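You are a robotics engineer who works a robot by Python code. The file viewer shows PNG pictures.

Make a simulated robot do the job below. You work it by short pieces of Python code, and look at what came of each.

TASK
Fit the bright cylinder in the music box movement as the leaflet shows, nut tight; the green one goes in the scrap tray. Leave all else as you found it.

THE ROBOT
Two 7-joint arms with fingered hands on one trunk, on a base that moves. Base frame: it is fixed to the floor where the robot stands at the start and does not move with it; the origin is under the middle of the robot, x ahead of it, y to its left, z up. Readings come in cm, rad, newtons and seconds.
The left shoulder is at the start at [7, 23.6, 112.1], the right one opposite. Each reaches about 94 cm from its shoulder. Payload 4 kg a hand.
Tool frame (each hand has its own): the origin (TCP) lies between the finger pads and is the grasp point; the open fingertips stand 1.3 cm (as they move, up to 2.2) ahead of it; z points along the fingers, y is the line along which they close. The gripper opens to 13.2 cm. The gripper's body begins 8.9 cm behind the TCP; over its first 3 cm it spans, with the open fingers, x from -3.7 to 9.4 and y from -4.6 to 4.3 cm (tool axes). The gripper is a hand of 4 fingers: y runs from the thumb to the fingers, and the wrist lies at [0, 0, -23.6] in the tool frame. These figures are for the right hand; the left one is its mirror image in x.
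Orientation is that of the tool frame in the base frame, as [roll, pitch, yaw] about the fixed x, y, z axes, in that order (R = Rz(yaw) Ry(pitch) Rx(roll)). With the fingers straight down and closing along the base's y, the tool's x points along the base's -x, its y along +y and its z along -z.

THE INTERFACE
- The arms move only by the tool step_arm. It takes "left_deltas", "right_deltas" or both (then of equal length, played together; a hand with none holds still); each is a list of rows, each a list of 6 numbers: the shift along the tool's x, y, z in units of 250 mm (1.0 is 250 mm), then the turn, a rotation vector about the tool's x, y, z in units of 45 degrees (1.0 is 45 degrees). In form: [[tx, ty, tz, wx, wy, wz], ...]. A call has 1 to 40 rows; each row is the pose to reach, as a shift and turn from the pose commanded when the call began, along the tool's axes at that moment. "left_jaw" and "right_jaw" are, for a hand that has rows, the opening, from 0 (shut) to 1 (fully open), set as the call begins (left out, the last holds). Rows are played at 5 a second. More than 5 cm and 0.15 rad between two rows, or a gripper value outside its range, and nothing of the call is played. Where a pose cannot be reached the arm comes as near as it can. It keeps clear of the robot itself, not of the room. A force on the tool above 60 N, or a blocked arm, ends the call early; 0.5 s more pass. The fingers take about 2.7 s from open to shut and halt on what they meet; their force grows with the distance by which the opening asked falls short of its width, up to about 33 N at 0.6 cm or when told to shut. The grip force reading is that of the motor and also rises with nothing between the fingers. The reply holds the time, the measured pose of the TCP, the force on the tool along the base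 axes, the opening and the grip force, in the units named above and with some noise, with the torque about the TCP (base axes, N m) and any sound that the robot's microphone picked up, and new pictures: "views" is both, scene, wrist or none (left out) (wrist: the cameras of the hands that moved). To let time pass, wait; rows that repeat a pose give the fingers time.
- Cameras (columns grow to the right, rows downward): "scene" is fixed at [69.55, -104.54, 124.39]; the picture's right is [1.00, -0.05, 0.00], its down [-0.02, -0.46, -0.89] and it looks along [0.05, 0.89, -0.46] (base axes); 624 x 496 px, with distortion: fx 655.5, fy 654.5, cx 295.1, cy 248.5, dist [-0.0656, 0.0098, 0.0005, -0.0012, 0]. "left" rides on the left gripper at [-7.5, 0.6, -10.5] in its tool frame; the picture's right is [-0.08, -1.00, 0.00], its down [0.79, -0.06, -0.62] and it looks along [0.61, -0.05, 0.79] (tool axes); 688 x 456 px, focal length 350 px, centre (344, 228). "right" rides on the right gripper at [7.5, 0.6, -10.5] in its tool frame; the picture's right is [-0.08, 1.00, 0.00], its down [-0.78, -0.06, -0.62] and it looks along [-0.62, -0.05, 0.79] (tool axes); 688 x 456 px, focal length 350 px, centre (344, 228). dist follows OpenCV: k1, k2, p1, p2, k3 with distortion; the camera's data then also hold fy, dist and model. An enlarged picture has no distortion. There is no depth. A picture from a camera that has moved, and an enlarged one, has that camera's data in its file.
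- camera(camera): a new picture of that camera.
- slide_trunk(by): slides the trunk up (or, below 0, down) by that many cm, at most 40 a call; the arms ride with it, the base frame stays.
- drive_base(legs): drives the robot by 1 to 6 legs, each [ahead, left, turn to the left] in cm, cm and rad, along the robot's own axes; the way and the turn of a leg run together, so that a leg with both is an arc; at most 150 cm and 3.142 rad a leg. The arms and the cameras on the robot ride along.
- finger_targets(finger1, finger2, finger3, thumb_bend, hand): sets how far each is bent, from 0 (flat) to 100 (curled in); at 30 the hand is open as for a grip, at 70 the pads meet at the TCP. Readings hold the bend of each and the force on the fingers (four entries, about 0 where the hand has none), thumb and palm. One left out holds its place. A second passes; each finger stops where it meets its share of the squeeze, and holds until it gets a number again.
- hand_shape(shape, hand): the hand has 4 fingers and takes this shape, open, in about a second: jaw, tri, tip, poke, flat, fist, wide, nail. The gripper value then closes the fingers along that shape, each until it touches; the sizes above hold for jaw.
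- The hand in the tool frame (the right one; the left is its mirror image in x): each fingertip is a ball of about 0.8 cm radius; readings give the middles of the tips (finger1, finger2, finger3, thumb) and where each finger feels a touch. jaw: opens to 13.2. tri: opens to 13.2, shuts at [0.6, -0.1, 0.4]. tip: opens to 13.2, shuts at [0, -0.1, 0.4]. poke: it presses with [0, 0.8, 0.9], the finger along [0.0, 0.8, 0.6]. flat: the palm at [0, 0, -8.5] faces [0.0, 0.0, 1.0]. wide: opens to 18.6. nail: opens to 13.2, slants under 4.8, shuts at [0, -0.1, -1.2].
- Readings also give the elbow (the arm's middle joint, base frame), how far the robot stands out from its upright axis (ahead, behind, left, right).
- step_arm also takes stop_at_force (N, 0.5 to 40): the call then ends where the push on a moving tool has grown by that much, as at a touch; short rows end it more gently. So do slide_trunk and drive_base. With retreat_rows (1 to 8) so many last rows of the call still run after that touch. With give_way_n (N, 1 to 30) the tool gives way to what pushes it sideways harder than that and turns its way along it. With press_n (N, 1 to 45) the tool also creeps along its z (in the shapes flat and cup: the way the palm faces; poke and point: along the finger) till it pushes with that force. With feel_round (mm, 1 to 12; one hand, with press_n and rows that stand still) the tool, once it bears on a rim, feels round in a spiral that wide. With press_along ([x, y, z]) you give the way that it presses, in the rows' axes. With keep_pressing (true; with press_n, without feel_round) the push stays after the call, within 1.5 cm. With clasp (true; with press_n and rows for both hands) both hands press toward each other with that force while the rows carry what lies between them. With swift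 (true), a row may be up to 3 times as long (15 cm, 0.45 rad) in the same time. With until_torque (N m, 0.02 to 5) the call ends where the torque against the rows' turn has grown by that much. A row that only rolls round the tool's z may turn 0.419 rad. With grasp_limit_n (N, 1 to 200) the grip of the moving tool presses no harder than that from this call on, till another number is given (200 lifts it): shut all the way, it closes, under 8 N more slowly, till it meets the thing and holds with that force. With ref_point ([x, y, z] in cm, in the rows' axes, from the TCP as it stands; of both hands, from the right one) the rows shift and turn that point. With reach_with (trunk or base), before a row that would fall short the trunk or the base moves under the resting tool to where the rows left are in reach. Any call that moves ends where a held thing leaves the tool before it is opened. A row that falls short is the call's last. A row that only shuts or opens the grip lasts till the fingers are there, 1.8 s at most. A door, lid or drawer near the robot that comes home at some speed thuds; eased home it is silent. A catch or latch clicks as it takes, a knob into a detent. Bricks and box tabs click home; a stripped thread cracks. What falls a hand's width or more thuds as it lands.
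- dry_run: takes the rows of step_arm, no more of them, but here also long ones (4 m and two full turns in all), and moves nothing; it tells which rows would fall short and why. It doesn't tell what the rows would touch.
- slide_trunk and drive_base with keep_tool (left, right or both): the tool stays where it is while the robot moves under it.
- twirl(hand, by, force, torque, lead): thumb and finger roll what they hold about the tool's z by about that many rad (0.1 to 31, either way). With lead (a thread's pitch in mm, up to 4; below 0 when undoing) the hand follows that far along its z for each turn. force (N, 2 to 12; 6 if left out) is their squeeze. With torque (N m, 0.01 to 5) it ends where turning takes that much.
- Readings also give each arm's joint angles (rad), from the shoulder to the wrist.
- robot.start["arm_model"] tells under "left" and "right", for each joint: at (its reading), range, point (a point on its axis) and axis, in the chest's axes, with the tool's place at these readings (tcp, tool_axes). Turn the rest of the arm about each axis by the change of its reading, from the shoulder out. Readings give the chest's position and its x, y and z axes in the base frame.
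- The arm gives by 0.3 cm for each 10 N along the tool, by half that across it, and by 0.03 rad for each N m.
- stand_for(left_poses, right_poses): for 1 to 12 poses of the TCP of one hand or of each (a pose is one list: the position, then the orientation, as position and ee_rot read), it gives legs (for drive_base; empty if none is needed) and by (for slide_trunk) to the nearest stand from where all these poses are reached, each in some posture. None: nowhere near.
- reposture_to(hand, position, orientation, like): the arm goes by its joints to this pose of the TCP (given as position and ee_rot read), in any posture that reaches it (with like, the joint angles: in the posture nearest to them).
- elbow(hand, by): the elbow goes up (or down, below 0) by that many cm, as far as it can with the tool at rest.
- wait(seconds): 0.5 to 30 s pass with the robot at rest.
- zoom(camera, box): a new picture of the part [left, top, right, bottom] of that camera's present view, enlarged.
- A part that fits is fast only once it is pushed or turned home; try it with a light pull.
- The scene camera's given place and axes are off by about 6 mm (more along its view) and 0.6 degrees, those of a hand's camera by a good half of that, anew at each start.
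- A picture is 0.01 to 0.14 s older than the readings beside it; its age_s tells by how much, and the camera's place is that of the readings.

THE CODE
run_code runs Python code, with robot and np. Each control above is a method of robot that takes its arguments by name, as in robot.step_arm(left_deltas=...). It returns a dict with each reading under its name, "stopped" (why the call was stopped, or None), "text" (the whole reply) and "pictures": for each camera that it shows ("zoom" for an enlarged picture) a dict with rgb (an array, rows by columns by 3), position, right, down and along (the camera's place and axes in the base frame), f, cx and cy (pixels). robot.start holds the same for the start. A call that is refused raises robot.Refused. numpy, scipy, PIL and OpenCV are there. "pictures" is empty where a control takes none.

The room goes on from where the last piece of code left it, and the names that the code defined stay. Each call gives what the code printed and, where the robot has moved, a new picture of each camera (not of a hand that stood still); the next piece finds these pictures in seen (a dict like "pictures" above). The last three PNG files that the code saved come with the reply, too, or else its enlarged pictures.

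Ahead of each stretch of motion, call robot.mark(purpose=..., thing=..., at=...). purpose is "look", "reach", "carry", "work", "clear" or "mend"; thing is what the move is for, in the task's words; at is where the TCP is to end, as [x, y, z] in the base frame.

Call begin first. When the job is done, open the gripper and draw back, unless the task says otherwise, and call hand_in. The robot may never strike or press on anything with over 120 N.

Request:
begin()

```text
The code runs in /workdir/runs/start0.
time_s: 0.0
left_position: [47.11, 11.31, 98.0]
left_ee_rot: [-3.141, -0.002, -3.141]
left_ft_force: [0.4, 0.0, 0.0]
left_moment: [0.01, 0.02, -0.02]
left_grip_width: 13.18
left_grasp_force: 0.1
left_shape: jaw
left_bend: [30.0, 30.0, 30.0, 30.0]
left_finger forces: [0.0, 0.0, 0.1, 0.0, 0.1, 0.0]
left_fingertips: [[-2.27, 7.43, 0.5], [0.06, 7.39, 0.55], [2.26, 7.41, 0.41], [-0.03, -7.62, 0.43]]
left_joint angles: [2.175, 0.492, -1.796, 1.913, -1.461, 0.518, -1.751]
left_elbow: [33.95, 37.38, 129.57]
right_position: [47.76, -33.04, 100.33]
right_ee_rot: [-3.14, -0.002, 3.141]
right_ft_force: [-0.3, 0.0, -0.1]
right_moment: [-0.01, 0.01, 0.02]
right_grip_width: 13.19
right_grasp_force: 0.1
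right_shape: jaw
right_bend: [30.0, 30.0, 30.0, 30.0]
right_finger forces: [0.0, 0.0, 0.0, 0.1, 0.0, 0.1]
right_fingertips: [[2.31, 7.47, 0.52], [-0.01, 7.41, 0.47], [-2.23, 7.45, 0.45], [-0.02, -7.5, 0.41]]
right_joint angles: [-0.372, 2.484, 0.452, 1.939, -1.105, 0.719, 0.935]
right_elbow: [20.13, -43.87, 137.28]
trunk travel left (down, up): [-60.0, 34.0]
robot x, y, heading: [0.11, -0.52, -0.0]
stands out: [57.2, 28.8, 44.1, 52.1]
chest position: [0.38, -0.07, 112.0]
chest axes: [[1.0, 0.0, -0.0032], [0.0, 1.0, 0.0006], [0.0032, -0.0006, 1.0]]
at 0 s; pictures: scene, right, left
```

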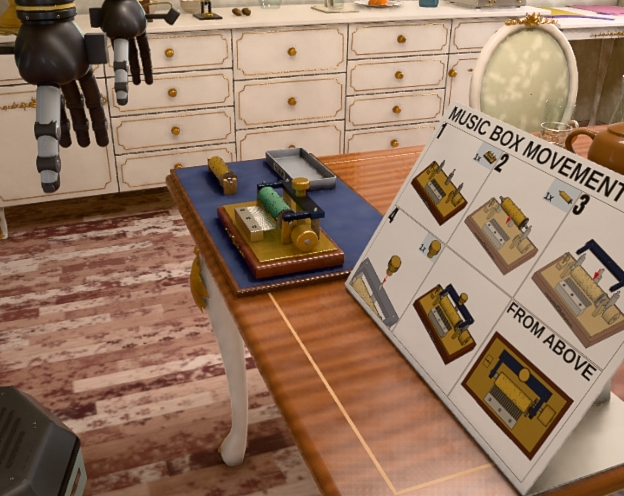

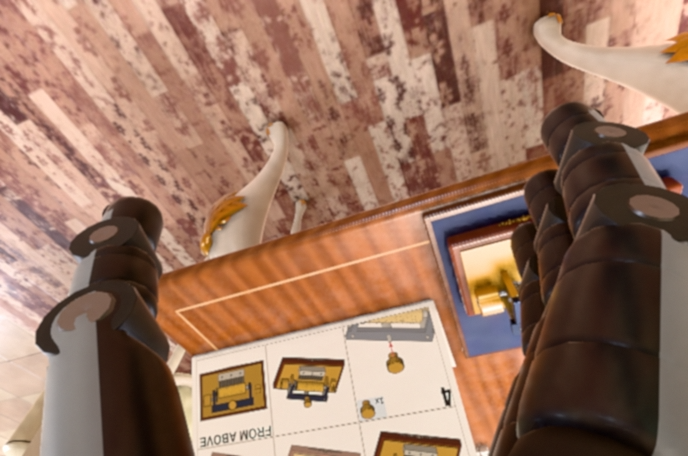

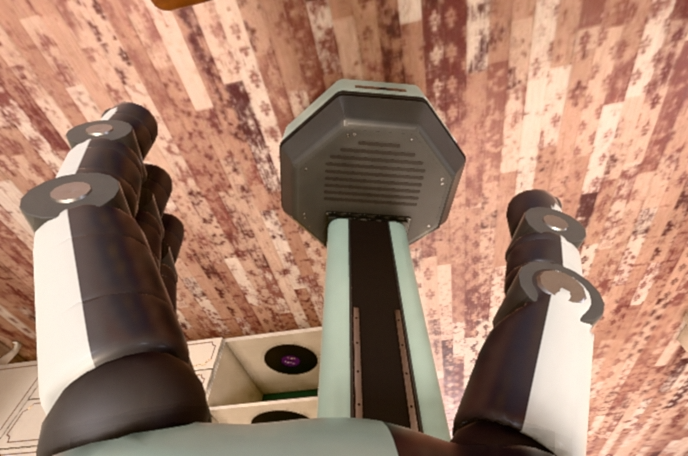

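```python
from PIL import Image
import cv2, json
def save(p,name):
    Image.fromarray(np.asarray(p['rgb']).astype(np.uint8)).save(name)
def Z(cam,box,name=None):
    r=robot.zoom(camera=cam,box=box)
    p=r['pictures']['zoom']
    if name: save(p,name)
    return p
p=Z('scene',[400,100,624,300],'z1.png'); print(p['rgb'].shape, {k:v for k,v in p.items() if k!='rgb'})
p=Z('scene',[340,200,560,400],'z2.png')
p=Z('scene',[190,140,360,290],'z3.png')
print(robot.start.keys())
print(robot.start['arm_model'])
```

```text
(497, 624, 3) {'position': array([  69.55, -104.54,  124.39]), 'right': array([ 0.9987, -0.0515,  0.    ]), 'down': array([-0.0236, -0.4576, -0.8888]), 'along': array([ 0.0457,  0.8877, -0.4582]), 'f': 1592.6, 'cx': -206.3, 'cy': 369.3, 'age_s': 0.074}
dict_keys(['stopped', 'text', 'time_s', 'left_position', 'left_ee_rot', 'left_ft_force', 'left_moment', 'left_grip_width', 'left_grasp_force', 'left_shape', 'left_bend', 'left_finger forces', 'left_fingertips', 'left_joint angles', 'left_elbow', 'right_position', 'right_ee_rot', 'right_ft_force', 'right_moment', 'right_grip_width', 'right_grasp_force', 'right_shape', 'right_bend', 'right_finger forces', 'right_fingertips', 'right_joint angles', 'right_elbow', 'trunk travel left (down, up)', 'robot x, y, heading', 'stands out', 'chest position', 'chest axes', 'pictures', 'arm_model'])
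{'left': {'at': [2.17416, 0.49148, -1.79542, 1.91358, -1.46049, 0.51854, -1.75039], 'range': [[-1.15192, 2.96706], [-0.40143, 2.56563], [-2.56563, 2.56563], [0.03491, 2.51327], [-1.46608, 1.46608], [-2.00713, 2.00713], [-3.00197, 3.00197]], 'point': [[6.64, 16.29, 0.04], [6.64, 23.62, 0.04], [14.19, 28.54, 5.27], [33.38, 37.33, 17.73], [42.56, 10.69, 16.68], [46.43, 11.38, 9.88], [46.45, 11.38, 4.38]], 'axis': [[0.0, -1.0, 0.0006], [-0.57, 0.0005, 0.8216], [-0.7243, -0.4723, -0.5023], [0.4693, 0.1959, -0.861], [-0.8519, -0.156, -0.4999], [-0.1792, 0.9838, -0.0016], [-0.0051, 0.0007, 1.0]], 'slides': [False, False, False, False, False, False, False], 'tcp': [46.55, 11.36, -13.75], 'tool_axes': [[-1.0, -0.0005, -0.0051], [-0.0005, 1.0, -0.0007], [0.0051, -0.0007, -1.0]]}, 'right': {'at': [-0.37123, 2.48291, 0.45274, 1.93906, -1.10444, 0.71873, 0.93602], 'range': [[-1.15192, 2.96706], [-0.40143, 2.56563], [-2.56563, 2.56563], [0.03491, 2.51327], [-1.46608, 1.46608], [-2.00713, 2.00713], [-3.00197, 3.00197]], 'point': [[6.64, -16.16, 0.06], [6.64, -23.48, 0.06], [9.6, -29.86, 7.76], [19.46, -43.64, 25.47], [42.93, -29.83, 18.17], [47.12, -32.9, 12.29], [47.15, -32.91, 6.79]], 'axis': [[0.0, -1.0, 0.0006], [-0.933, 0.0002, 0.3598], [0.2846, -0.6116, 0.7382], [-0.2101, 0.7116, 0.6705], [0.6022, -0.446, 0.6621], [0.5935, 0.8049, 0.0024], [0.0054, -0.001, -1.0]], 'slides': [False, False, False, False, False, False, False], 'tcp': [47.24, -32.93, -11.34], 'tool_axes': [[-1.0, 0.0005, -0.0054], [0.0005, 1.0, -0.001], [0.0054, -0.001, -1.0]]}}
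at 0 s; pictures: z1.png, z2.png, z3.png
```

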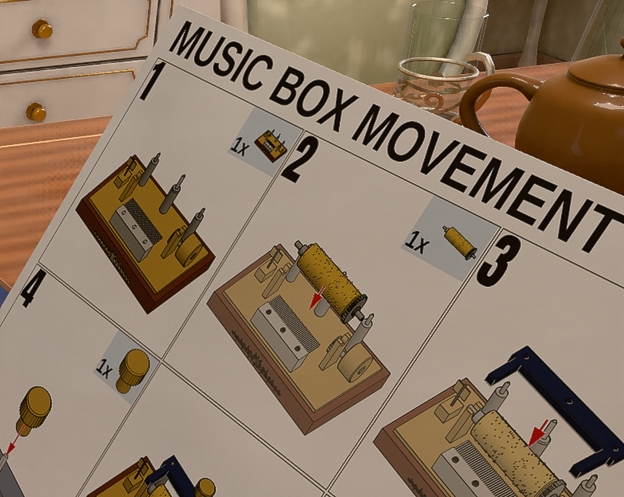

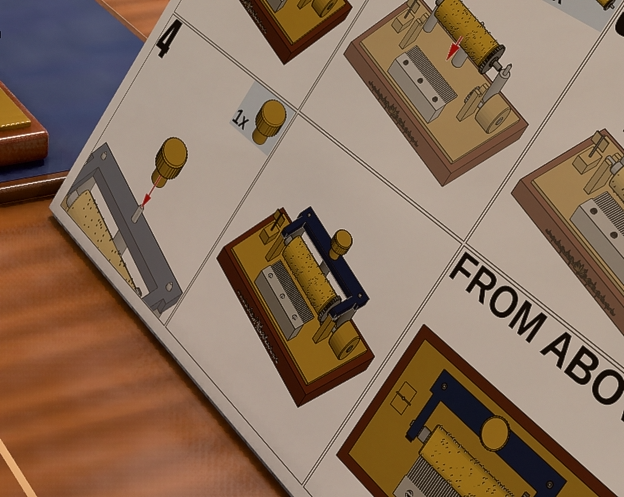

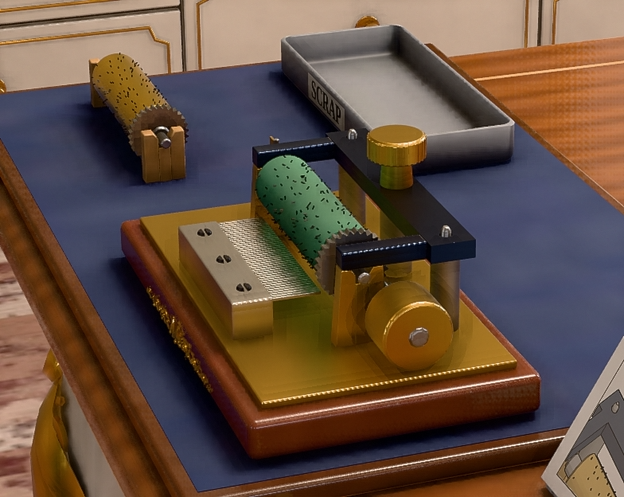

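```python
p=Z('scene',[520,180,624,350],'z1.png')
p=Z('scene',[450,310,590,470],'z2.png')
p=Z('scene',[455,170,559,280],'z3.png')
```

```text
at 0 s; pictures: z1.png, z2.png, z3.png
```

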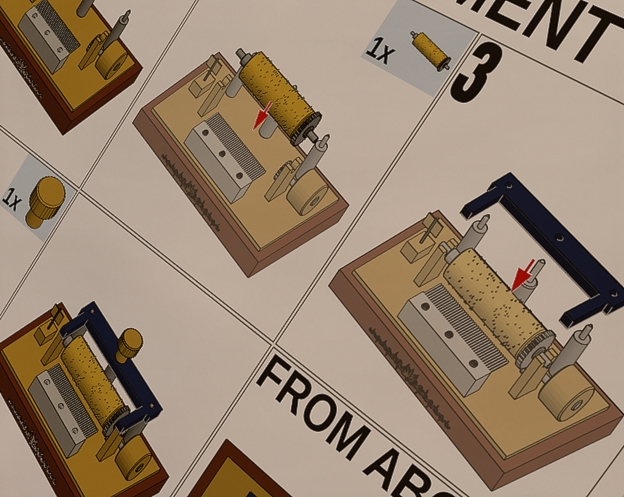

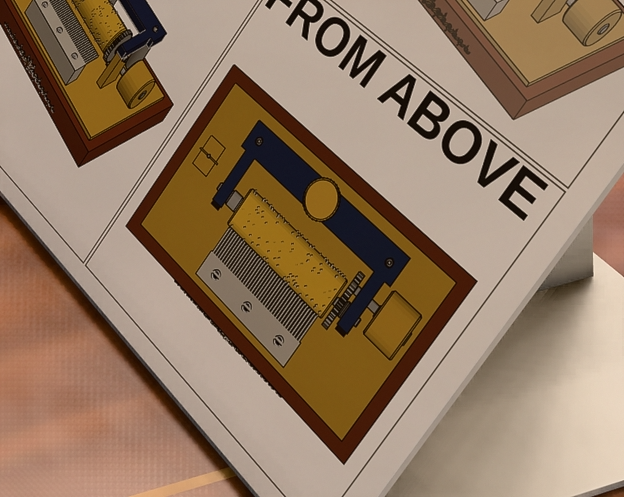

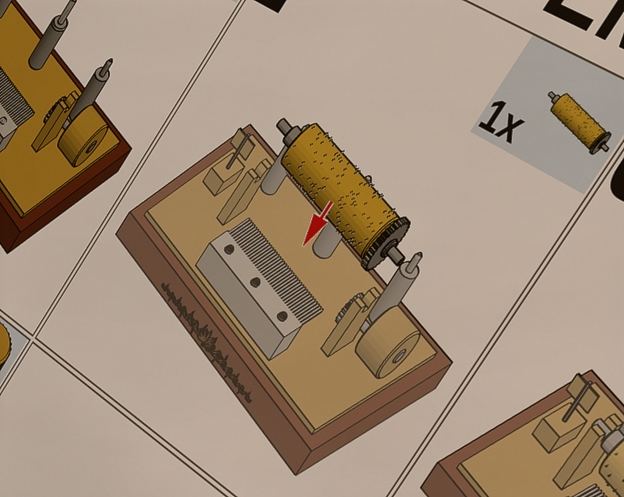

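```python
S={}
S['a']=Z('scene',[240,168,344,251],'z1.png')
S['b']=Z('scene',[185,138,289,221],'z2.png')
S['c']=Z('scene',[215,195,350,302],'z3.png')
for k,p in S.items(): print({k:v for k,v in p.items() if k!='rgb'})
```

```text
{'position': array([  69.55, -104.54,  124.39]), 'right': array([ 0.9987, -0.0515,  0.    ]), 'down': array([-0.0236, -0.4576, -0.8888]), 'along': array([ 0.0457,  0.8877, -0.4582]), 'f': 3910.5, 'cx': 330.4, 'cy': 481.5, 'age_s': 0.074}
{'position': array([  69.55, -104.54,  124.39]), 'right': array([ 0.9987, -0.0515,  0.    ]), 'down': array([-0.0236, -0.4576, -0.8888]), 'along': array([ 0.0457,  0.8877, -0.4582]), 'f': 3898.2, 'cx': 658.4, 'cy': 660.4, 'age_s': 0.074}
{'position': array([  69.55, -104.54,  124.39]), 'right': array([ 0.9987, -0.0515,  0.    ]), 'down': array([-0.0236, -0.4576, -0.8888]), 'along': array([ 0.0457,  0.8877, -0.4582]), 'f': 3025.2, 'cx': 370.0, 'cy': 248.2, 'age_s': 0.074}
at 0 s; pictures: z1.png, z2.png, z3.png
```

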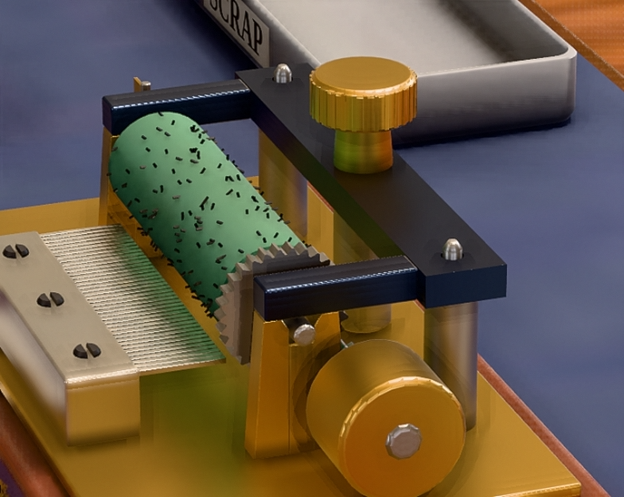

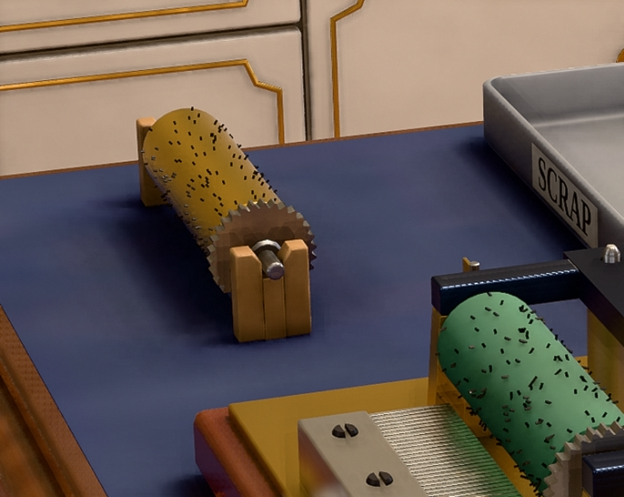

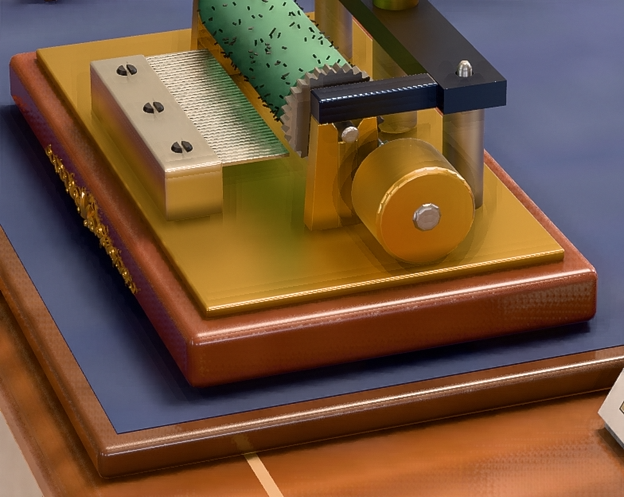

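```python
S['r1']=Z('right',[400,170,580,370],'z1.png')
S['r2']=Z('right',[600,100,688,220],'z2.png')
S['d']=Z('scene',[150,120,400,320],'z3.png')
for k in ['r1','r2','d']: print({k:v for k,v in S[k].items() if k!='rgb'}, S[k]['rgb'].shape)
print({k:v for k,v in robot.start['pictures']['scene'].items() if k!='rgb'})
print({k:v for k,v in robot.start['pictures']['right'].items() if k!='rgb'})
```

```text
{'position': array([ 40.6 , -32.48, 110.94]), 'right': array([0.0775, 0.997 , 0.0013]), 'down': array([ 0.7863, -0.062 ,  0.6147]), 'along': array([ 0.6129, -0.0466, -0.7888]), 'f': 797.0, 'cx': 11.1, 'cy': 132.2, 'age_s': 0.048} (456, 688, 3)
{'position': array([ 40.6 , -32.48, 110.94]), 'right': array([0.0775, 0.997 , 0.0013]), 'down': array([ 0.7863, -0.062 ,  0.6147]), 'along': array([ 0.6129, -0.0466, -0.7888]), 'f': 1328.4, 'cx': -619.2, 'cy': 486.4, 'age_s': 0.048} (456, 688, 3)
{'position': array([  69.55, -104.54,  124.39]), 'right': array([ 0.9987, -0.0515,  0.    ]), 'down': array([-0.0236, -0.4576, -0.8888]), 'along': array([ 0.0457,  0.8877, -0.4582]), 'f': 1617.4, 'cx': 361.7, 'cy': 319.3, 'age_s': 0.074} (497, 624, 3)
{'position': array([  69.55, -104.54,  124.39]), 'right': array([ 0.9987, -0.0515,  0.    ]), 'down': array([-0.0236, -0.4576, -0.8888]), 'along': array([ 0.0457,  0.8877, -0.4582]), 'f': 655.5, 'cx': 295.1, 'cy': 248.5, 'fy': 654.5, 'dist': array([-0.0656,  0.0098,  0.0005, -0.0012,  0.    ]), 'model': 'radial', 'age_s': 0.074}
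{'position': array([ 40.6 , -32.48, 110.94]), 'right': array([0.0775, 0.997 , 0.0013]), 'down': array([ 0.7863, -0.062 ,  0.6147]), 'along': array([ 0.6129, -0.0466, -0.7888]), 'f': 349.6, 'cx': 344.0, 'cy': 228.0, 'age_s': 0.048}
at 0 s; pictures: z1.png, z2.png, z3.png
```

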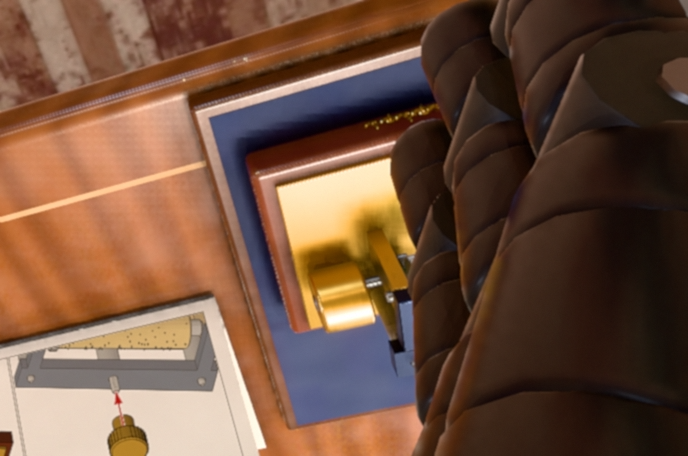

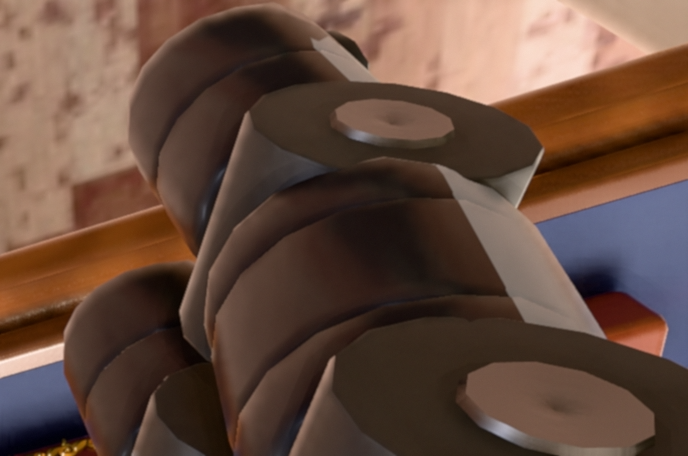

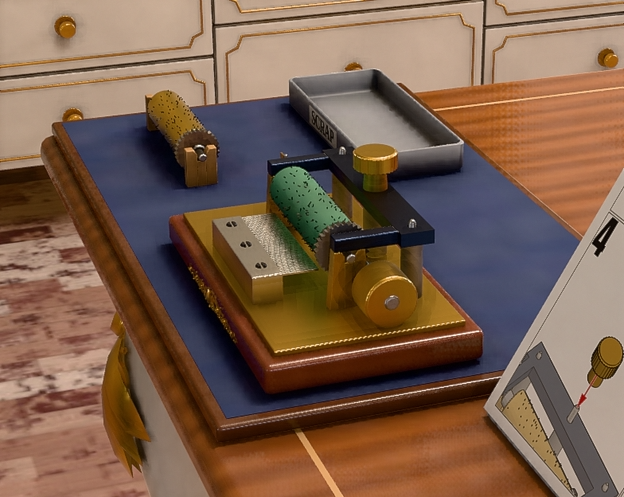

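```python
def ray(p,u,v):
    x=(u-p['cx'])/p['f']; y=(v-p['cy'])/p.get('fy',p['f'])
    if 'dist' in p and p['dist'] is not None and np.any(p['dist']):
        K=np.array([[p['f'],0,p['cx']],[0,p.get('fy',p['f']),p['cy']],[0,0,1]])
        x,y=cv2.undistortPoints(np.array([[[u,v]]],float),K,np.array(p['dist']))[0,0]
    d=np.array(p['right'])*x+np.array(p['down'])*y+np.array(p['along'])
    return np.array(p['position'],float),d/np.linalg.norm(d)
def tri(*obs):
    A=np.zeros((3,3));b=np.zeros(3);rs=[ray(*o) for o in obs]
    for o,d in rs:
        M=np.eye(3)-np.outer(d,d);A+=M;b+=M@o
    X=np.linalg.solve(A,b)
    return X.round(2),[round(float(np.linalg.norm(np.cross(X-o,d))),2) for o,d in rs]
def onz(p,u,v,z):
    o,d=ray(p,u,v);return o+d*(z-o[2])/d[2]
def proj(p,X):
    X=np.array(X,float)-p['position'];z=X@p['along']
    x=X@p['right']/z;y=X@p['down']/z
    if 'dist' in p and p['dist'] is not None and np.any(p['dist']):
        k1,k2,p1,p2,k3=p['dist'];r2=x*x+y*y;g=1+k1*r2+k2*r2*r2
        x,y=x*g+2*p1*x*y+p2*(r2+2*x*x),y*g+p1*(r2+2*y*y)+2*p2*x*y
    return np.array([p['cx']+p['f']*x,p['cy']+p.get('fy',p['f'])*y])
print('mat blue corner',tri((S['c'],117,432),(S['r1'],209,118)))
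print('brass corner near-left',tri((S['c'],209,310),(S['r1'],277,185)))
print('brass corner near-right',tri((S['c'],565,253),(S['r1'],310,330)))
print('leaflet corner',tri((S['d'],484,408),(S['r1'],214,296)))
print('inlay',tri((S['c'],252,453),(S['r1'],205,163)))
```

```text
mat blue corner (array([ 66.21, -24.19,  77.15]), [0.45, 0.45])
brass corner near-left (array([ 69.05, -20.93,  79.57]), [0.43, 0.43])
brass corner near-right (array([ 80.63, -17.67,  79.82]), [0.62, 0.62])
leaflet corner (array([ 81.22, -22.65,  76.51]), [0.47, 0.47])
inlay (array([ 70.3 , -23.88,  76.07]), [0.41, 0.41])
at 0 s; pictures: none, as the robot has not moved
```

```python
np.set_printoptions(precision=2,suppress=True,linewidth=160)
zb=79.6
A=onz(S['c'],209,310,zb);B=onz(S['c'],565,253,zb);C=onz(S['c'],37,50,zb)
print(A,B,C,np.linalg.norm(B-A),np.linalg.norm(C-A),np.degrees(np.arctan2(*(B-A)[1::-1])),np.degrees(np.arctan2(*(C-A)[1::-1])))
def vert(p,base,top,zbase):
    P=onz(p,*base,zbase); o,d=ray(p,*top)
    t=((P-o)[:2]@d[:2])/(d[:2]@d[:2]); return P,o+t*d
print('bearing front', vert(S['a'],(247,459),(252,315),zb))
print('pillar', vert(S['c'],(465,215),(465,108),zb))
print('comb block', vert(S['c'],(166,222),(165,172),zb))
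zm=77.15
print('cradle', vert(S['b'],(237,341),(234,255),zm),vert(S['b'],(311,333),(308,246),zm))
print('cradle far', vert(S['b'],(143,206),(138,125),zm))
print('tray', vert(S['d'],(462,169),(463,143),zm))
for nm,uv in dict(m1=(227,418),m2=(63,123),m3=(394,84)).items(): print(nm,onz(S['d'],*uv,zm))
for z in (85,85.5,86):
    print(z,'bridge',onz(S['a'],507,265,z),onz(S['a'],425,277,z),onz(S['a'],237,72,z),onz(S['a'],105,97,z),onz(S['a'],258,280,z))
    print('dowel',onz(S['a'],453,256,z),onz(S['a'],283,80,z),'nutbase',onz(S['a'],362,160,z))
```

```text
[ 68.8  -21.69  79.6 ] [ 80.27 -18.43  79.6 ] [62.53 -1.14 79.6 ] 11.925800944852105 21.490442560876247 15.9052193994868 106.97422032702966
bearing front (array([ 71.98, -16.42,  79.6 ]), array([ 72.14, -16.42,  83.61]))
pillar (array([ 77.27, -15.54,  79.6 ]), array([ 77.22, -15.53,  83.48]))
comb block (array([ 67.42, -15.54,  79.6 ]), array([ 67.44, -15.54,  81.42]))
cradle (array([62.16,  9.55, 77.15]), array([62.2 ,  9.56, 80.04])) (array([64.46, 10.09, 77.15]), array([64.49, 10.09, 80.08]))
cradle far (array([58.41, 21.73, 77.15]), array([58.42, 21.74, 80.06]))
tray (array([83.36, 12.05, 77.15]), array([83.38, 12.05, 79.3 ]))
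m1 [ 65.96 -24.88  77.15]
m2 [51.23 23.93 77.15]
m3 [79.47 32.38 77.15]
85 bridge [ 78.42 -16.83  85.  ] [ 76.35 -17.44  85.  ] [72.17 -3.47 85.  ] [68.54 -5.15 85.  ] [ 72.27 -17.41  85.  ]
dowel [ 77.14 -16.22  85.  ] [73.42 -4.14 85.  ] nutbase [75.25 -9.94 85.  ]
85.5 bridge [ 78.31 -17.94  85.5 ] [ 76.27 -18.55  85.5 ] [72.14 -4.76 85.5 ] [68.55 -6.41 85.5 ] [ 72.23 -18.52  85.5 ]
dowel [ 77.04 -17.34  85.5 ] [73.37 -5.41 85.5 ] nutbase [ 75.18 -11.14  85.5 ]
86 bridge [ 78.2  -19.06  86.  ] [ 76.18 -19.65  86.  ] [72.11 -6.04 86.  ] [68.56 -7.67 86.  ] [ 72.2  -19.62  86.  ]
dowel [ 76.94 -18.46  86.  ] [73.32 -6.69 86.  ] nutbase [ 75.1  -12.34  86.  ]
at 0 s; pictures: none, as the robot has not moved
```

```python
from scipy.spatial.transform import Rotation as Rot
sc=robot.start['pictures']['scene']; rc=robot.start['pictures']['right']
L0=onz(sc,345,286,76.5);L1=onz(sc,524,495,76.5)
print('leaflet bottom',L0,L1)
# leaflet top-left corner: side edge is perpendicular to the bottom edge
e=(L1-L0)/np.linalg.norm(L1-L0);o,d=ray(sc,453,102);t=((L0-o)@e)/(d@e);print('leaflet top',o+t*d)
print('leg foot',onz(sc,233,458,0),onz(rc,548,25,0),onz(rc,278,128,0),onz(rc,302,203,0))
print('table edge',onz(sc,167,180,75.5),onz(sc,320,490,75.5),onz(rc,165,272,75.5),onz(rc,688,110,75.5))
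th=np.radians(16.3)
U=np.array([np.cos(th),np.sin(th),0]);V=np.array([-np.sin(th),np.cos(th),0]);ZZ=np.array([0,0,1.])
def Rdown(ydir):
    y=np.array(ydir,float);y/=np.linalg.norm(y);z=-ZZ;return np.c_[np.cross(y,z),y,z]
def rpy(R): return Rot.from_matrix(R).as_euler('xyz').tolist()
def pose(P,R): return list(map(float,P))+rpy(R)
for nm,yd in dict(U=U,mU=-U,V=V).items():
  for nm2,yd2 in dict(U=U,mU=-U).items():
    r=robot.stand_for(right_poses=[pose([75.3,-8.6,86.5],Rdown(yd)),pose([75.3,-8.6,96],Rdown(yd)),pose([85,-6,79.5],Rdown(yd))],
                  left_poses=[pose([71,-10,83],Rdown(yd2)),pose([71,-10,92],Rdown(yd2)),pose([76,20,80],Rdown(yd2)),pose([61,16,80],Rdown(yd2))])
    print(nm,nm2,r['text'])
```

```text
leaflet bottom [ 80.88 -23.88  76.5 ] [ 93.05 -62.94  76.5 ]
leaflet top [ 95.09 -19.45 101.99]
leg foot [60.02 19.95 -0.  ] [60.13 22.86  0.  ] [ 83.53 -57.44   0.  ] [113.51 -54.05   0.  ]
table edge [49.79 22.19 75.5 ] [ 74.22 -60.21  75.5 ] [ 74.05 -60.59  75.5 ] [55.69  1.55 75.5 ]
U U legs: [[22.5, 0.0, 0.0]]
by: 0.0
U mU legs: [[22.5, 0.0, 0.0]]
by: 0.0
mU U legs: [[22.5, 0.0, 0.0]]
by: 0.0
mU mU legs: [[22.5, 0.0, 0.0]]
by: 0.0
V U legs: [[22.5, 0.0, 0.0]]
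by: 0.0
V mU legs: [[22.5, 0.0, 0.0]]
by: 0.0
at 0 s; pictures: scene
```

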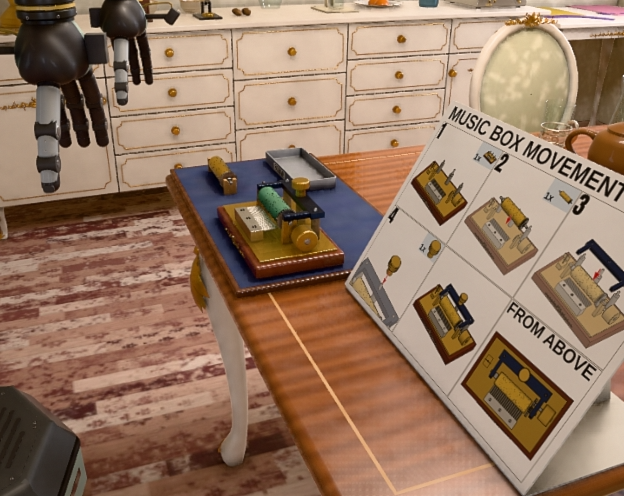

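```python
robot.mark(purpose='reach',thing='nut of the music box movement',at=[70.3,-33,100.3])
r=robot.drive_base(legs=[[22.5,0,0]])
print(r['text'])
last=r
```

```text
time_s: 1.8
left_position: [70.1, 11.3, 97.92]
left_ee_rot: [3.141, -0.007, -3.14]
left_ft_force: [0.3, 0.0, -0.6]
left_moment: [0.02, 0.04, 0.01]
left_grip_width: 13.18
left_grasp_force: 0.3
left_shape: jaw
left_bend: [30.0, 30.0, 30.0, 30.0]
left_finger forces: [0.0, 0.0, 0.0, 0.0, 0.0, 0.1]
left_fingertips: [[-2.27, 7.43, 0.5], [0.06, 7.39, 0.55], [2.26, 7.41, 0.41], [-0.03, -7.62, 0.43]]
left_joint angles: [2.176, 0.492, -1.792, 1.918, -1.463, 0.52, -1.745]
left_elbow: [56.3, 37.52, 129.87]
right_position: [70.77, -32.9, 100.34]
right_ee_rot: [-3.14, -0.003, 3.141]
right_ft_force: [0.5, 0.7, -0.3]
right_moment: [0.0, 0.01, -0.02]
right_grip_width: 13.19
right_grasp_force: 0.0
right_shape: jaw
right_bend: [30.0, 30.0, 30.0, 30.0]
right_finger forces: [0.1, 0.0, 0.1, 0.0, 0.1, 0.0]
right_fingertips: [[2.31, 7.47, 0.52], [-0.01, 7.41, 0.47], [-2.23, 7.45, 0.45], [-0.02, -7.5, 0.41]]
right_joint angles: [-0.367, 2.48, 0.454, 1.944, -1.107, 0.719, 0.937]
right_elbow: [42.39, -43.81, 137.5]
trunk travel left (down, up): [-60.0, 34.0]
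robot x, y, heading: [22.22, 0.22, -0.001]
stands out: [57.4, 28.8, 44.1, 52.2]
chest position: [23.44, -0.1, 111.95]
chest axes: [[1.0, 0.0014, -0.0067], [-0.0014, 1.0, 0.0006], [0.0067, -0.0006, 1.0]]
at 2 s; pictures: scene, right, left
```

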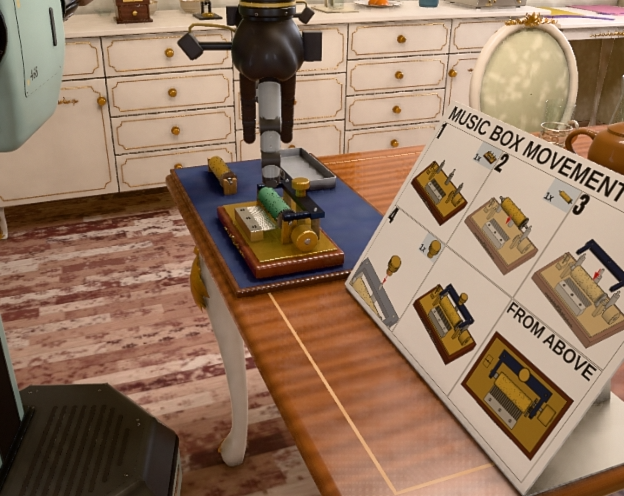

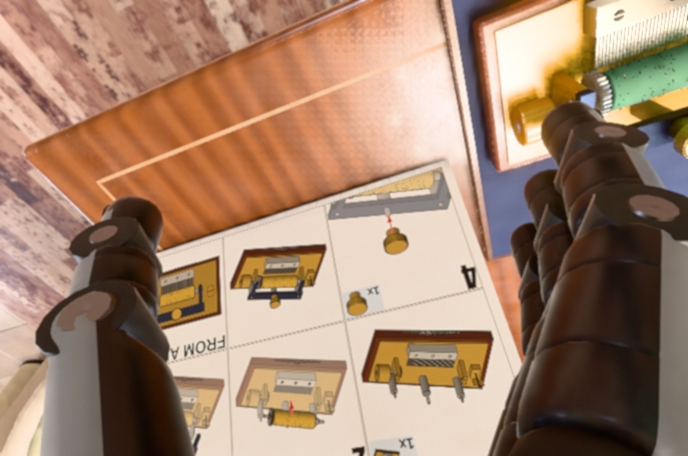

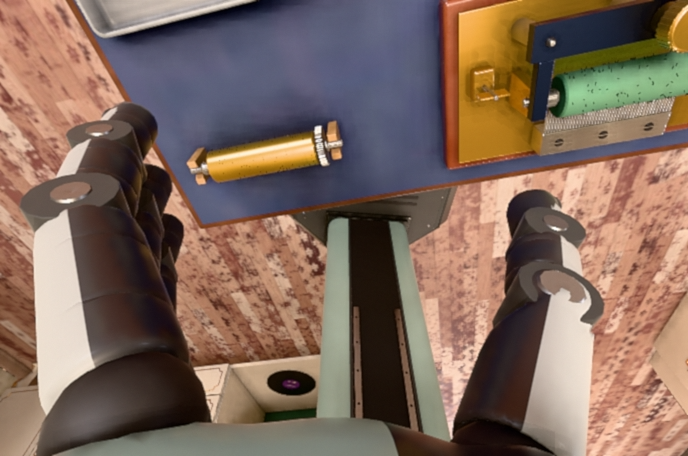

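```python
S['L0']=seen['left'];S['R0']=seen['right']
S['l1']=Z('left',[460,0,688,160],'z1.png')
S['l2']=Z('left',[180,95,360,205],'z2.png')
S['r3']=Z('right',[460,0,688,180],'z3.png')
for k in ['l1','l2','r3']: print({k:v for k,v in S[k].items() if k!='rgb'})
```

```text
{'position': array([ 77.42,  11.76, 108.33]), 'right': array([ 0.08, -1.  , -0.  ]), 'down': array([-0.78, -0.06,  0.62]), 'along': array([-0.62, -0.05, -0.78]), 'f': 996.3, 'cx': -292.4, 'cy': 649.8, 'age_s': 0.053}
{'position': array([ 77.42,  11.76, 108.33]), 'right': array([ 0.08, -1.  , -0.  ]), 'down': array([-0.78, -0.06,  0.62]), 'along': array([-0.62, -0.05, -0.78]), 'f': 1336.1, 'cx': 626.8, 'cy': 526.1, 'age_s': 0.053}
{'position': array([ 63.39, -32.48, 110.79]), 'right': array([0.08, 1.  , 0.  ]), 'down': array([ 0.79, -0.06,  0.61]), 'along': array([ 0.61, -0.05, -0.79]), 'f': 885.6, 'cx': -183.5, 'cy': 577.6, 'age_s': 0.043}
at 2 s; pictures: z1.png, z2.png, z3.png
```

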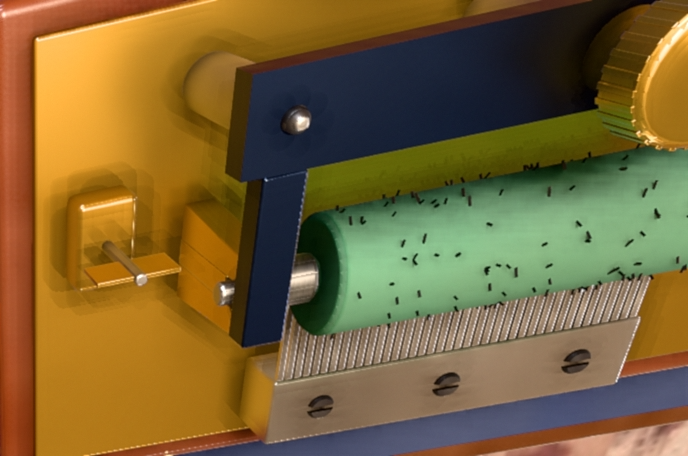

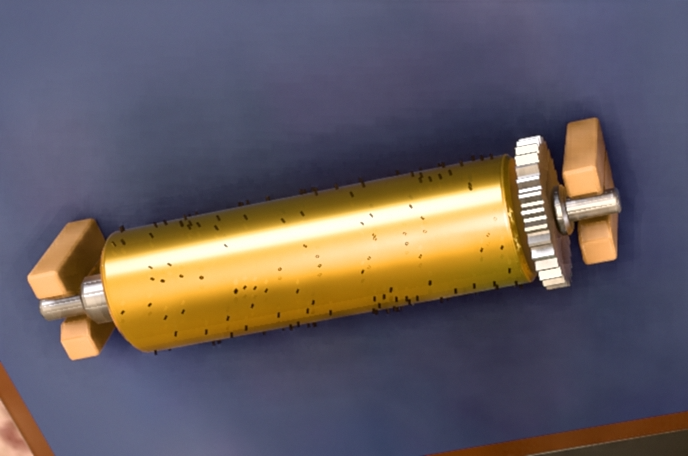

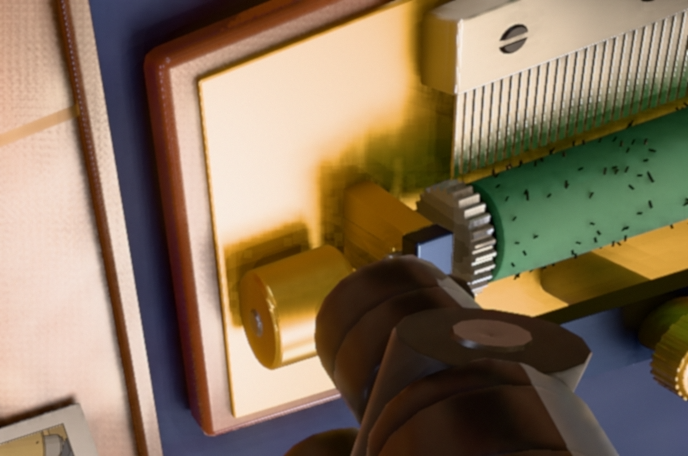

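```python
from scipy.optimize import least_squares
P0=dict(ox=75.3,oy=-8.6,th=16.3,zb=79.6,uf=-10,ub=2,vr=-10.7,vl=10.7,us=-8.5,vs=0.5,ds=2.8,zs=81.5,vd=6.2,zd=85.0,wb=1.05,lb=7.2,zt=84.45,tb=1.0,zn=86.9,
        uc=-4.2,zc=82.9,var=-7,val=7,ufl=-4.2,vfl=8.7,zfl=83,uba=-2.5,vba=-9.5,zba=81.5,ucf=-9.5,ucb=-7.8,vcr=-3.6,vcl=4.5,zcb=81.4,
        zm=77.15,m1u=-13.5,m1v=-13,m2v=38,m3u=15,
        cx=61,cy=16,cth=16.3,cz=79.8,cl=6.6)
def frame(q):
    t=np.radians(q['th']);return np.array([q['ox'],q['oy'],0]),np.array([np.cos(t),np.sin(t),0]),np.array([-np.sin(t),np.cos(t),0])
DEF=dict(pFR='uf,vr,zb',pBR='ub,vr,zb',pFL='uf,vl,zb',pBL='ub,vl,zb',s1='us,vs-ds,zs',s2='us,vs,zs',s3='us,vs+ds,zs',
 dR='0,-vd,zd',dL='0,vd,zd',bFR='-wb,-lb,zt',bBR='wb,-lb,zt',bFL='-wb,lb,zt',bBL='wb,lb,zt',bFRb='-wb,-lb,zt-tb',bBRb='wb,-lb,zt-tb',bFLb='-wb,lb,zt-tb',bBLb='wb,lb,zt-tb',
 nut='0,0,zn',axR='uc,var,zc',axL='uc,val,zc',fly='ufl,vfl,zfl',bar='uba,vba,zba',cFR='ucf,vcr,zcb',cBR='ucb,vcr,zcb',cFL='ucf,vcl,zcb',cBL='ucb,vcl,zcb')
FREE={}
def W(q,u,v,z):
    O,Uq,Vq=frame(q);return O+u*Uq+v*Vq+z*ZZ
def point(q,n):
    if n in DEF: return W(q,*eval(DEF[n],{},q))
    return np.array([q[n+'_x'],q[n+'_y'],q[n+'_z']])
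def addfree(n,X):
    for a,x in zip('xyz',X): P0[n+'_'+a]=float(x)
CAM={'a':'scene','b':'scene','c':'scene','d':'scene','r1':'right','r3':'right','R0':'right','l1':'left','l2':'left','L0':'left'}
GRP={'r1':'R_a','r3':'R_b','R0':'R_b','l1':'L_a','l2':'L_a','L0':'L_a'}
OBS=[]
def ob(im,sig=1.5,**kw):
    for n,uv in kw.items(): OBS.append((im,n,np.array(uv,float),sig))
ob('a',2,dR=(453,240),dL=(283,65),bBR=(507,265),bFR=(425,277),bFL=(237,72),bBRb=(507,296),bFRb=(425,307),nut=(363,75),s3=(16,250),s2=(50,298),s1=(87,349),fly=(146,83),axR=(304,334),bar=(404,441))
ob('c',2,pFR=(209,310),pBR=(565,253),pFL=(37,50),cFL=(91,60),cFR=(165,172),cBR=(221,165),cBL=(145,55))
ob('l1',2,dL=(302,121),bBL=(247,68),bFL=(243,181),s3=(320,406),s2=(446,383),s1=(576,361),fly=(140,279),axL=(222,293),pBL=(36,40),cFL=(268,442),cFR=(617,383),cBL=(277,382),cBR=(639,318))
ob('r3',2,pFR=(200,79),pBR=(234,418),s1=(514,38),bar=(257,322),cFR=(459,20),cBR=(457,93))
ob('r1',2,pFR=(277,185),pBR=(310,330))
addfree('m1',[66,-24.5,77.15]);ob('c',2,m1=(117,432));ob('r1',2,m1=(209,118))
addfree('yR',[63.3,9.5,79.8]);ob('b',2,yR=(275,271));ob('l2',2,yR=(618,201))
addfree('m2',[51.2,24,77.15]);ob('d',2,m2=(63,123));ob('L0',1.5,m2=(204,223))
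def corr(p,c,g=None):
    R=np.c_[p['right'],p['down'],p['along']];pos=np.array(p['position'],float)+R@c[:3];R=R@Rot.from_rotvec(c[3:]).as_matrix()
    if g is not None: pos=pos+g[:3];R=Rot.from_rotvec(g[3:]).as_matrix()@R
    o={k:v for k,v in p.items() if k!='rgb'};o.update(position=pos,right=R[:,0],down=R[:,1],along=R[:,2]);return o
EXTRA=[]
def fit(verbose=True):
    global Q,CC,GG,COV,NAMES
    names=list(P0);grps=sorted(set(GRP.values()));cams=['scene','right','left'];n=len(names)
    def un(x):
        return dict(zip(names,x[:n])),{c:x[n+6*i:n+6*i+6] for i,c in enumerate(cams)},{g:x[n+18+6*i:n+24+6*i] for i,g in enumerate(grps)}
    x0=np.r_[[P0[k] for k in names],np.zeros(18+6*len(grps))]
    def res(x,det=False):
        q,cc,gg=un(x);cs={im:corr(S[im],cc[CAM[im]],gg.get(GRP.get(im))) for im in CAM}
        pts={k:point(q,k) for k in set(o[1] for o in OBS)}
        e=[(proj(cs[im],pts[k])-uv)/s for im,k,uv,s in OBS]
        if det: return e
        e.append((x[:n]-x0[:n])/5)
        e.append(cc['scene']/np.array([.5,.5,.8,.008,.008,.008]))
        for c in ('right','left'): e.append(cc[c]/np.array([.25,.25,.35,.005,.005,.005]))
        for g in grps: e.append(gg[g]/(np.array([.06,.06,.06,.002,.002,.002])*(3 if g=='R_a' else 1)))
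        for f in EXTRA: e.append(np.atleast_1d(f(q,cs)))
        return np.concatenate(e)
    s=least_squares(res,x0,loss='soft_l1',f_scale=2,x_scale='jac');Q,CC,GG=un(s.x);COV=np.linalg.inv(s.jac.T@s.jac);NAMES=names
    if verbose:
        sd=np.sqrt(np.diag(COV))
        print('cost',round(s.cost,1),' '.join(f'{k}={Q[k]:.2f}({sd[i]:.2f})' for i,k in enumerate(names) if sd[i]<3))
        for c in cams: print(c,CC[c][:3],np.degrees(CC[c][3:]))
        print('bad',[(o[0],o[1],(e*o[3]).round(1).tolist()) for o,e in zip(OBS,res(s.x,True)) if np.linalg.norm(e)>2])
def C(im): return corr(S[im],CC[CAM[im]],GG.get(GRP.get(im)))
fit()
```

```text
cost 14.6 ox=75.88(0.24) oy=-7.61(0.22) th=16.37(0.25) zb=79.53(0.31) uf=-10.33(0.08) ub=1.81(0.05) vr=-11.10(0.11) vl=10.86(0.10) us=-8.84(0.06) vs=-0.04(0.07) ds=3.40(0.04) zs=81.60(0.30) vd=6.55(0.07) zd=84.68(0.29) wb=1.12(0.02) lb=7.53(0.07) zt=84.23(0.29) tb=0.84(0.05) zn=86.76(0.29) uc=-4.24(0.05) zc=83.00(0.30) var=-7.22(0.17) val=7.10(0.09) ufl=-3.25(0.05) vfl=9.35(0.09) zfl=83.51(0.30) uba=-2.81(0.08) vba=-10.65(0.13) zba=81.37(0.30) ucf=-9.82(0.07) ucb=-7.90(0.06) vcr=-4.84(0.09) vcl=4.62(0.08) zcb=81.48(0.30) m1_x=66.25(0.25) m1_y=-24.36(0.26) m1_z=77.12(0.32) yR_x=63.90(0.27) yR_y=10.95(0.27) yR_z=79.28(0.33) m2_x=51.56(0.36) m2_y=25.96(0.44) m2_z=76.78(0.42)
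scene [-0.11 -0.05 -0.34] [0.11 0.29 0.09]
right [ 0.04 -0.07  0.65] [ 0.21 -0.08 -0.02]
left [ 0.01  0.21 -0.24] [-0.03 -0.02 -0.11]
bad [('l1', 'bBL', [4.5, 1.7]), ('l1', 'bFL', [-4.1, -0.7])]
at 2 s; pictures: none, as the robot has not moved
```

```python
S['h0']=Z('scene',[160,0,400,200],'z1.png')
def Rm(r,h): return Rot.from_euler('xyz',r[h+'_ee_rot']).as_matrix()
CMD={h:(np.array(last[h+'_position'],float),Rm(last,h)) for h in ('left','right')}
def row(h,P,R,base=None):
    P0_,R0_=base or CMD[h]
    return list(R0_.T@(np.array(P)-P0_)/25)+list(Rot.from_matrix(R0_.T@R).as_rotvec()/(np.pi/4))
O,U,V=frame(Q)
for nm,yd in dict(U=U,mU=-U).items():
    R=Rdown(yd)
    r=robot.dry_run(right_deltas=[row('right',W(Q,0,0,94),R),row('right',W(Q,0,0,86.6),R),row('right',W(Q,0,0,92),R),row('right',W(Q,8,0,92),R),row('right',W(Q,8,0,79),R),row('right',W(Q,0,-20,100),R)])
    print('right',nm,r['text'])
    r=robot.dry_run(left_deltas=[row('left',[66,14,95],R),row('left',W(Q,-4.2,1.5,92),R),row('left',W(Q,-4.2,1.5,83.3),R),row('left',W(Q,-4.2,1.5,92),R),row('left',[76,20,80],R),row('left',[62,17,80],R)])
    print('left',nm,r['text'])
```

```text
right U right hand would fall short: row 1, 2, 3, 4, 5, 6 (row 1: joint 2, 5 at its end (1 is at the shoulder); short by 9.9 cm and 0.489 rad; another posture of the arm reaches the last pose; with reach_with the robot looks for a place from which the rows are in reach)
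right fingertips at the last pose, as now bent (base frame): [[87.7, -22.4, 99.6], [88.4, -24.6, 99.6], [89.0, -26.9, 99.6], [74.1, -28.9, 99.7]]
left U left hand would fall short: row 5 (row 5: joint 3, 7 at its end (1 is at the shoulder); short by 3.2 cm and 0.0 rad; another posture of the arm reaches the last pose; with reach_with the robot looks for a place from which the rows are in reach)
left fingertips at the last pose, as now bent (base frame): [[69.5, 16.9, 79.6], [68.9, 19.1, 79.6], [68.2, 21.3, 79.6], [54.5, 14.9, 79.6]]
right mU right hand would fall short: row 1, 2, 3, 4, 5, 6 (row 1: joint 2, 5 at its end (1 is at the shoulder); short by 9.8 cm and 0.663 rad; another posture of the arm reaches the last pose; with reach_with the robot looks for a place from which the rows are in reach)
right fingertips at the last pose, as now bent (base frame): [[74.9, -31.0, 99.6], [74.2, -28.8, 99.6], [73.5, -26.6, 99.6], [88.5, -24.6, 99.7]]
left mU every row is in reach
left fingertips at the last pose, as now bent (base frame): [[54.0, 17.2, 79.5], [54.7, 15.0, 79.5], [55.3, 12.8, 79.6], [69.1, 19.2, 79.7]]
at 2 s; pictures: scene, z1.png
```

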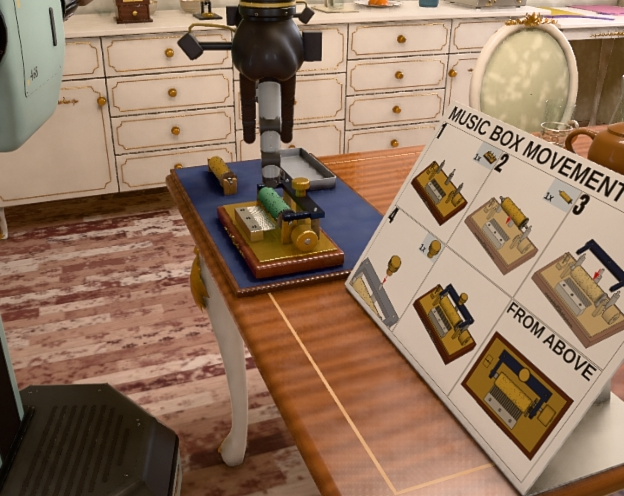

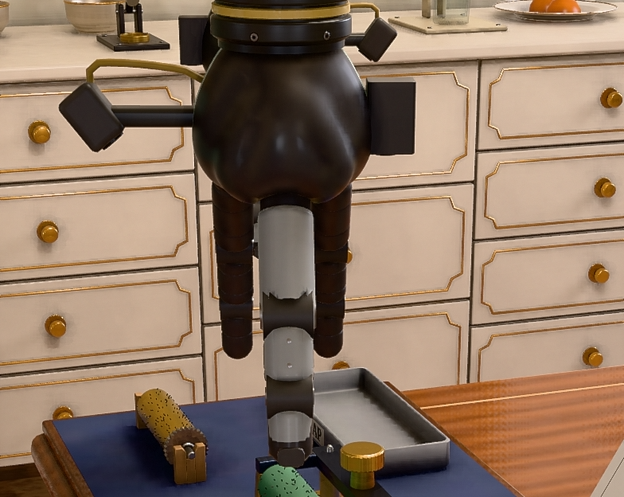

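```python
AM=robot.start['arm_model']
def fk(h,q,chest,Rc=np.eye(3)):
    m=AM[h];R=np.eye(3);t=np.zeros(3);pts=[]
    for i in range(7):
        a=np.array(m['axis'][i]);a=a/np.linalg.norm(a);p=np.array(m['point'][i])
        pts.append(R@p+t)
        Ri=Rot.from_rotvec(a*(q[i]-m['at'][i])).as_matrix()
        t=t+R@(p-Ri@p);R=R@Ri
    return chest+Rc@(R@np.array(m['tcp'])+t),Rc@R@np.array(m['tool_axes']).T,[chest+Rc@p for p in pts]
ch=np.array(last['chest position'])
print(fk('right',last['right_joint angles'],ch)[:2])
def ik(h,P,R,q0,chest,w=0.02):
    rg=np.array(AM[h]['range']);mid=rg.mean(1);half=(rg[:,1]-rg[:,0])/2
    def f(q):
        p,r,_=fk(h,q,chest)
        return np.r_[(p-P),30*Rot.from_matrix(r@R.T).as_rotvec(),w*3*((q-mid)/half)**4,w*(q-q0)]
    s=least_squares(f,np.clip(q0,rg[:,0]+1e-3,rg[:,1]-1e-3),bounds=(rg[:,0],rg[:,1]),max_nfev=60)
    return s.x,np.linalg.norm(s.fun[:6]),np.min(np.minimum(s.x-rg[:,0],rg[:,1]-s.x))
for dz in (0,10,20,30):
    c=ch+[0,0,dz];print('dz',dz)
    q=np.array(last['right_joint angles'])
    for P in (W(Q,0,0,94),W(Q,0,0,86.6),W(Q,8,0,79)):
        q,e,mg=ik('right',P,Rdown(-U),q,c);print('  R',q,round(e,2),round(mg,2),fk('right',q,c)[2][3])
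    q=np.array(last['left_joint angles'])
    for P in (W(Q,-4.2,1.5,92),W(Q,-4.2,1.5,83),np.array([76,20,80]),np.array([62,17,80])):
        q,e,mg=ik('left',P,Rdown(-U),q,c);print('  L',q,round(e,2),round(mg,2),fk('left',q,c)[2][3])
```

```text
(array([ 70.53, -32.99, 100.67]), array([[-1.  , -0.  ,  0.01],
       [-0.  ,  1.  , -0.  ],
       [-0.01, -0.  , -1.  ]]))
dz 0
  R [-1.15  2.57  1.42  1.87 -1.4   0.34 -0.54] 5.57 0.0 [ 58.39 -39.89 124.21]
  R [-1.15  2.57  1.21  1.92 -1.19  0.26 -0.5 ] 6.02 0.0 [ 58.57 -40.02 123.61]
  R [-1.15  2.57  0.99  1.83 -0.9   0.2  -0.59] 11.82 0.0 [ 58.66 -40.29 122.96]
  L [ 2.16 -0.05 -1.97  1.57 -1.13  0.59  0.35] 0.0 0.33 [ 59.41  18.81 130.26]
  L [ 1.98 -0.07 -2.02  1.57 -1.09  0.41  0.36] 0.0 0.33 [ 62.2   18.25 124.51]
  L [ 1.95  0.59 -2.15  1.79 -1.15  0.23 -0.12] 0.0 0.31 [ 58.97  40.52 121.62]
  L [ 1.99  0.66 -2.11  2.3  -1.16  0.08  0.28] 0.0 0.21 [ 57.31  42.62 122.48]
dz 10
  R [-1.15  2.57  1.14  1.94 -1.12  0.23 -0.5 ] 6.45 0.0 [ 58.61 -40.1  133.4 ]
  R [-1.15  2.57  0.94  1.97 -0.9   0.15 -0.5 ] 8.46 0.0 [ 58.67 -40.36 132.84]
  R [-1.15  2.57  0.77  1.88 -0.66  0.11 -0.6 ] 15.67 0.0 [ 58.66 -40.66 132.38]
  L [ 1.93 -0.06 -1.99  1.56 -1.14  0.36  0.34] 0.0 0.33 [ 62.83  18.54 132.87]
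  L [ 1.72 -0.09 -2.03  1.47 -1.11  0.2   0.28] 0.0 0.32 [ 64.26  17.75 125.83]
  L [ 1.67  0.58 -2.07  1.67 -1.12  0.04 -0.21] 0.0 0.34 [ 60.58  40.37 123.49]
  L [ 1.67  0.65 -2.08  2.16 -1.15 -0.18  0.17] 0.0 0.32 [ 59.38  42.38 123.3 ]
dz 20
  R [-1.15  2.57  0.87  1.98 -0.83  0.12 -0.51] 9.44 0.0 [ 58.67 -40.47 142.65]
  R [-1.15  2.57  0.7   2.   -0.64  0.04 -0.54] 12.97 0.0 [ 58.64 -40.8  142.22]
  R [-1.15  2.57  0.59  1.92 -0.47  0.05 -0.62] 21.26 0.0 [ 58.59 -41.02 141.97]
  L [ 1.65 -0.07 -1.98  1.44 -1.17  0.14  0.24] 0.0 0.29 [ 64.5   18.17 133.73]
  L [ 1.44 -0.1  -2.    1.26 -1.14 -0.    0.11] 0.0 0.3 [ 63.87  17.14 126.21]
  L [ 1.38  0.55 -1.95  1.47 -1.08 -0.11 -0.37] 0.0 0.39 [ 60.44  39.17 124.96]
  L [ 1.32  0.65 -1.98  1.94 -1.11 -0.38 -0.04] 0.0 0.36 [ 58.3   42.24 123.66]
dz 30
  R [-1.15  2.57  0.65  2.01 -0.58  0.02 -0.56] 14.45 0.0 [ 58.62 -40.91 152.09]
  R [-1.15  2.57  0.52  2.02 -0.44 -0.02 -0.6 ] 19.23 0.0 [ 58.54 -41.19 151.81]
  R [-1.15  2.57  0.47  1.94 -0.34  0.   -0.66] 28.15 0.0 [ 58.5  -41.31 151.71]
  L [ 1.39 -0.1  -1.96  1.23 -1.17 -0.05  0.06] 0.0 0.3 [ 63.6   17.27 134.66]
  L [ 1.12 -0.14 -1.85  0.91 -1.14 -0.23 -0.22] 0.0 0.26 [ 60.27  15.53 126.47]
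  L [ 1.09  0.46 -1.77  1.15 -1.01 -0.23 -0.62] 0.0 0.45 [ 58.54  36.3  126.4 ]
  L [ 0.96  0.62 -1.77  1.65 -1.03 -0.52 -0.35] 0.0 0.43 [ 54.42  41.31 124.46]
at 2 s; pictures: none, as the robot has not moved
```

```python
rng=np.random.default_rng(0)
q0=np.array(last['right_joint angles']);rg=np.array(AM['right']['range'])
for nm,yd in dict(mU=-U,U=U).items():
    sols=[]
    for i in range(25):
        q,e,mg=ik('right',W(Q,0,0,96),Rdown(yd),rng.uniform(rg[:,0],rg[:,1]),ch,w=0.01)
        if e<0.1 and not any(np.linalg.norm(q-s)<0.4 for s in sols):
            sols.append(q)
            path=np.array([fk('right',q0+(q-q0)*t,ch)[0] for t in np.linspace(0,1,21)])
            print(nm,q,round(mg,2),'elbow',fk('right',q,ch)[2][3],'min',path.min(0),'max',path.max(0))
```

```text
mU [ 2.24  0.28 -2.06  1.68 -1.22  0.61 -0.51] 0.25 elbow [ 57.72 -30.43 132.16] min [ 67.53 -44.86  91.89] max [ 75.88  -4.81 102.26]
U [ 2.22  0.29 -2.04  1.67 -1.25  0.6   2.62] 0.22 elbow [ 58.01 -30.64 131.69] min [ 67.5  -45.01  91.76] max [ 75.88  -5.07 102.28]
at 2 s; pictures: none, as the robot has not moved
```

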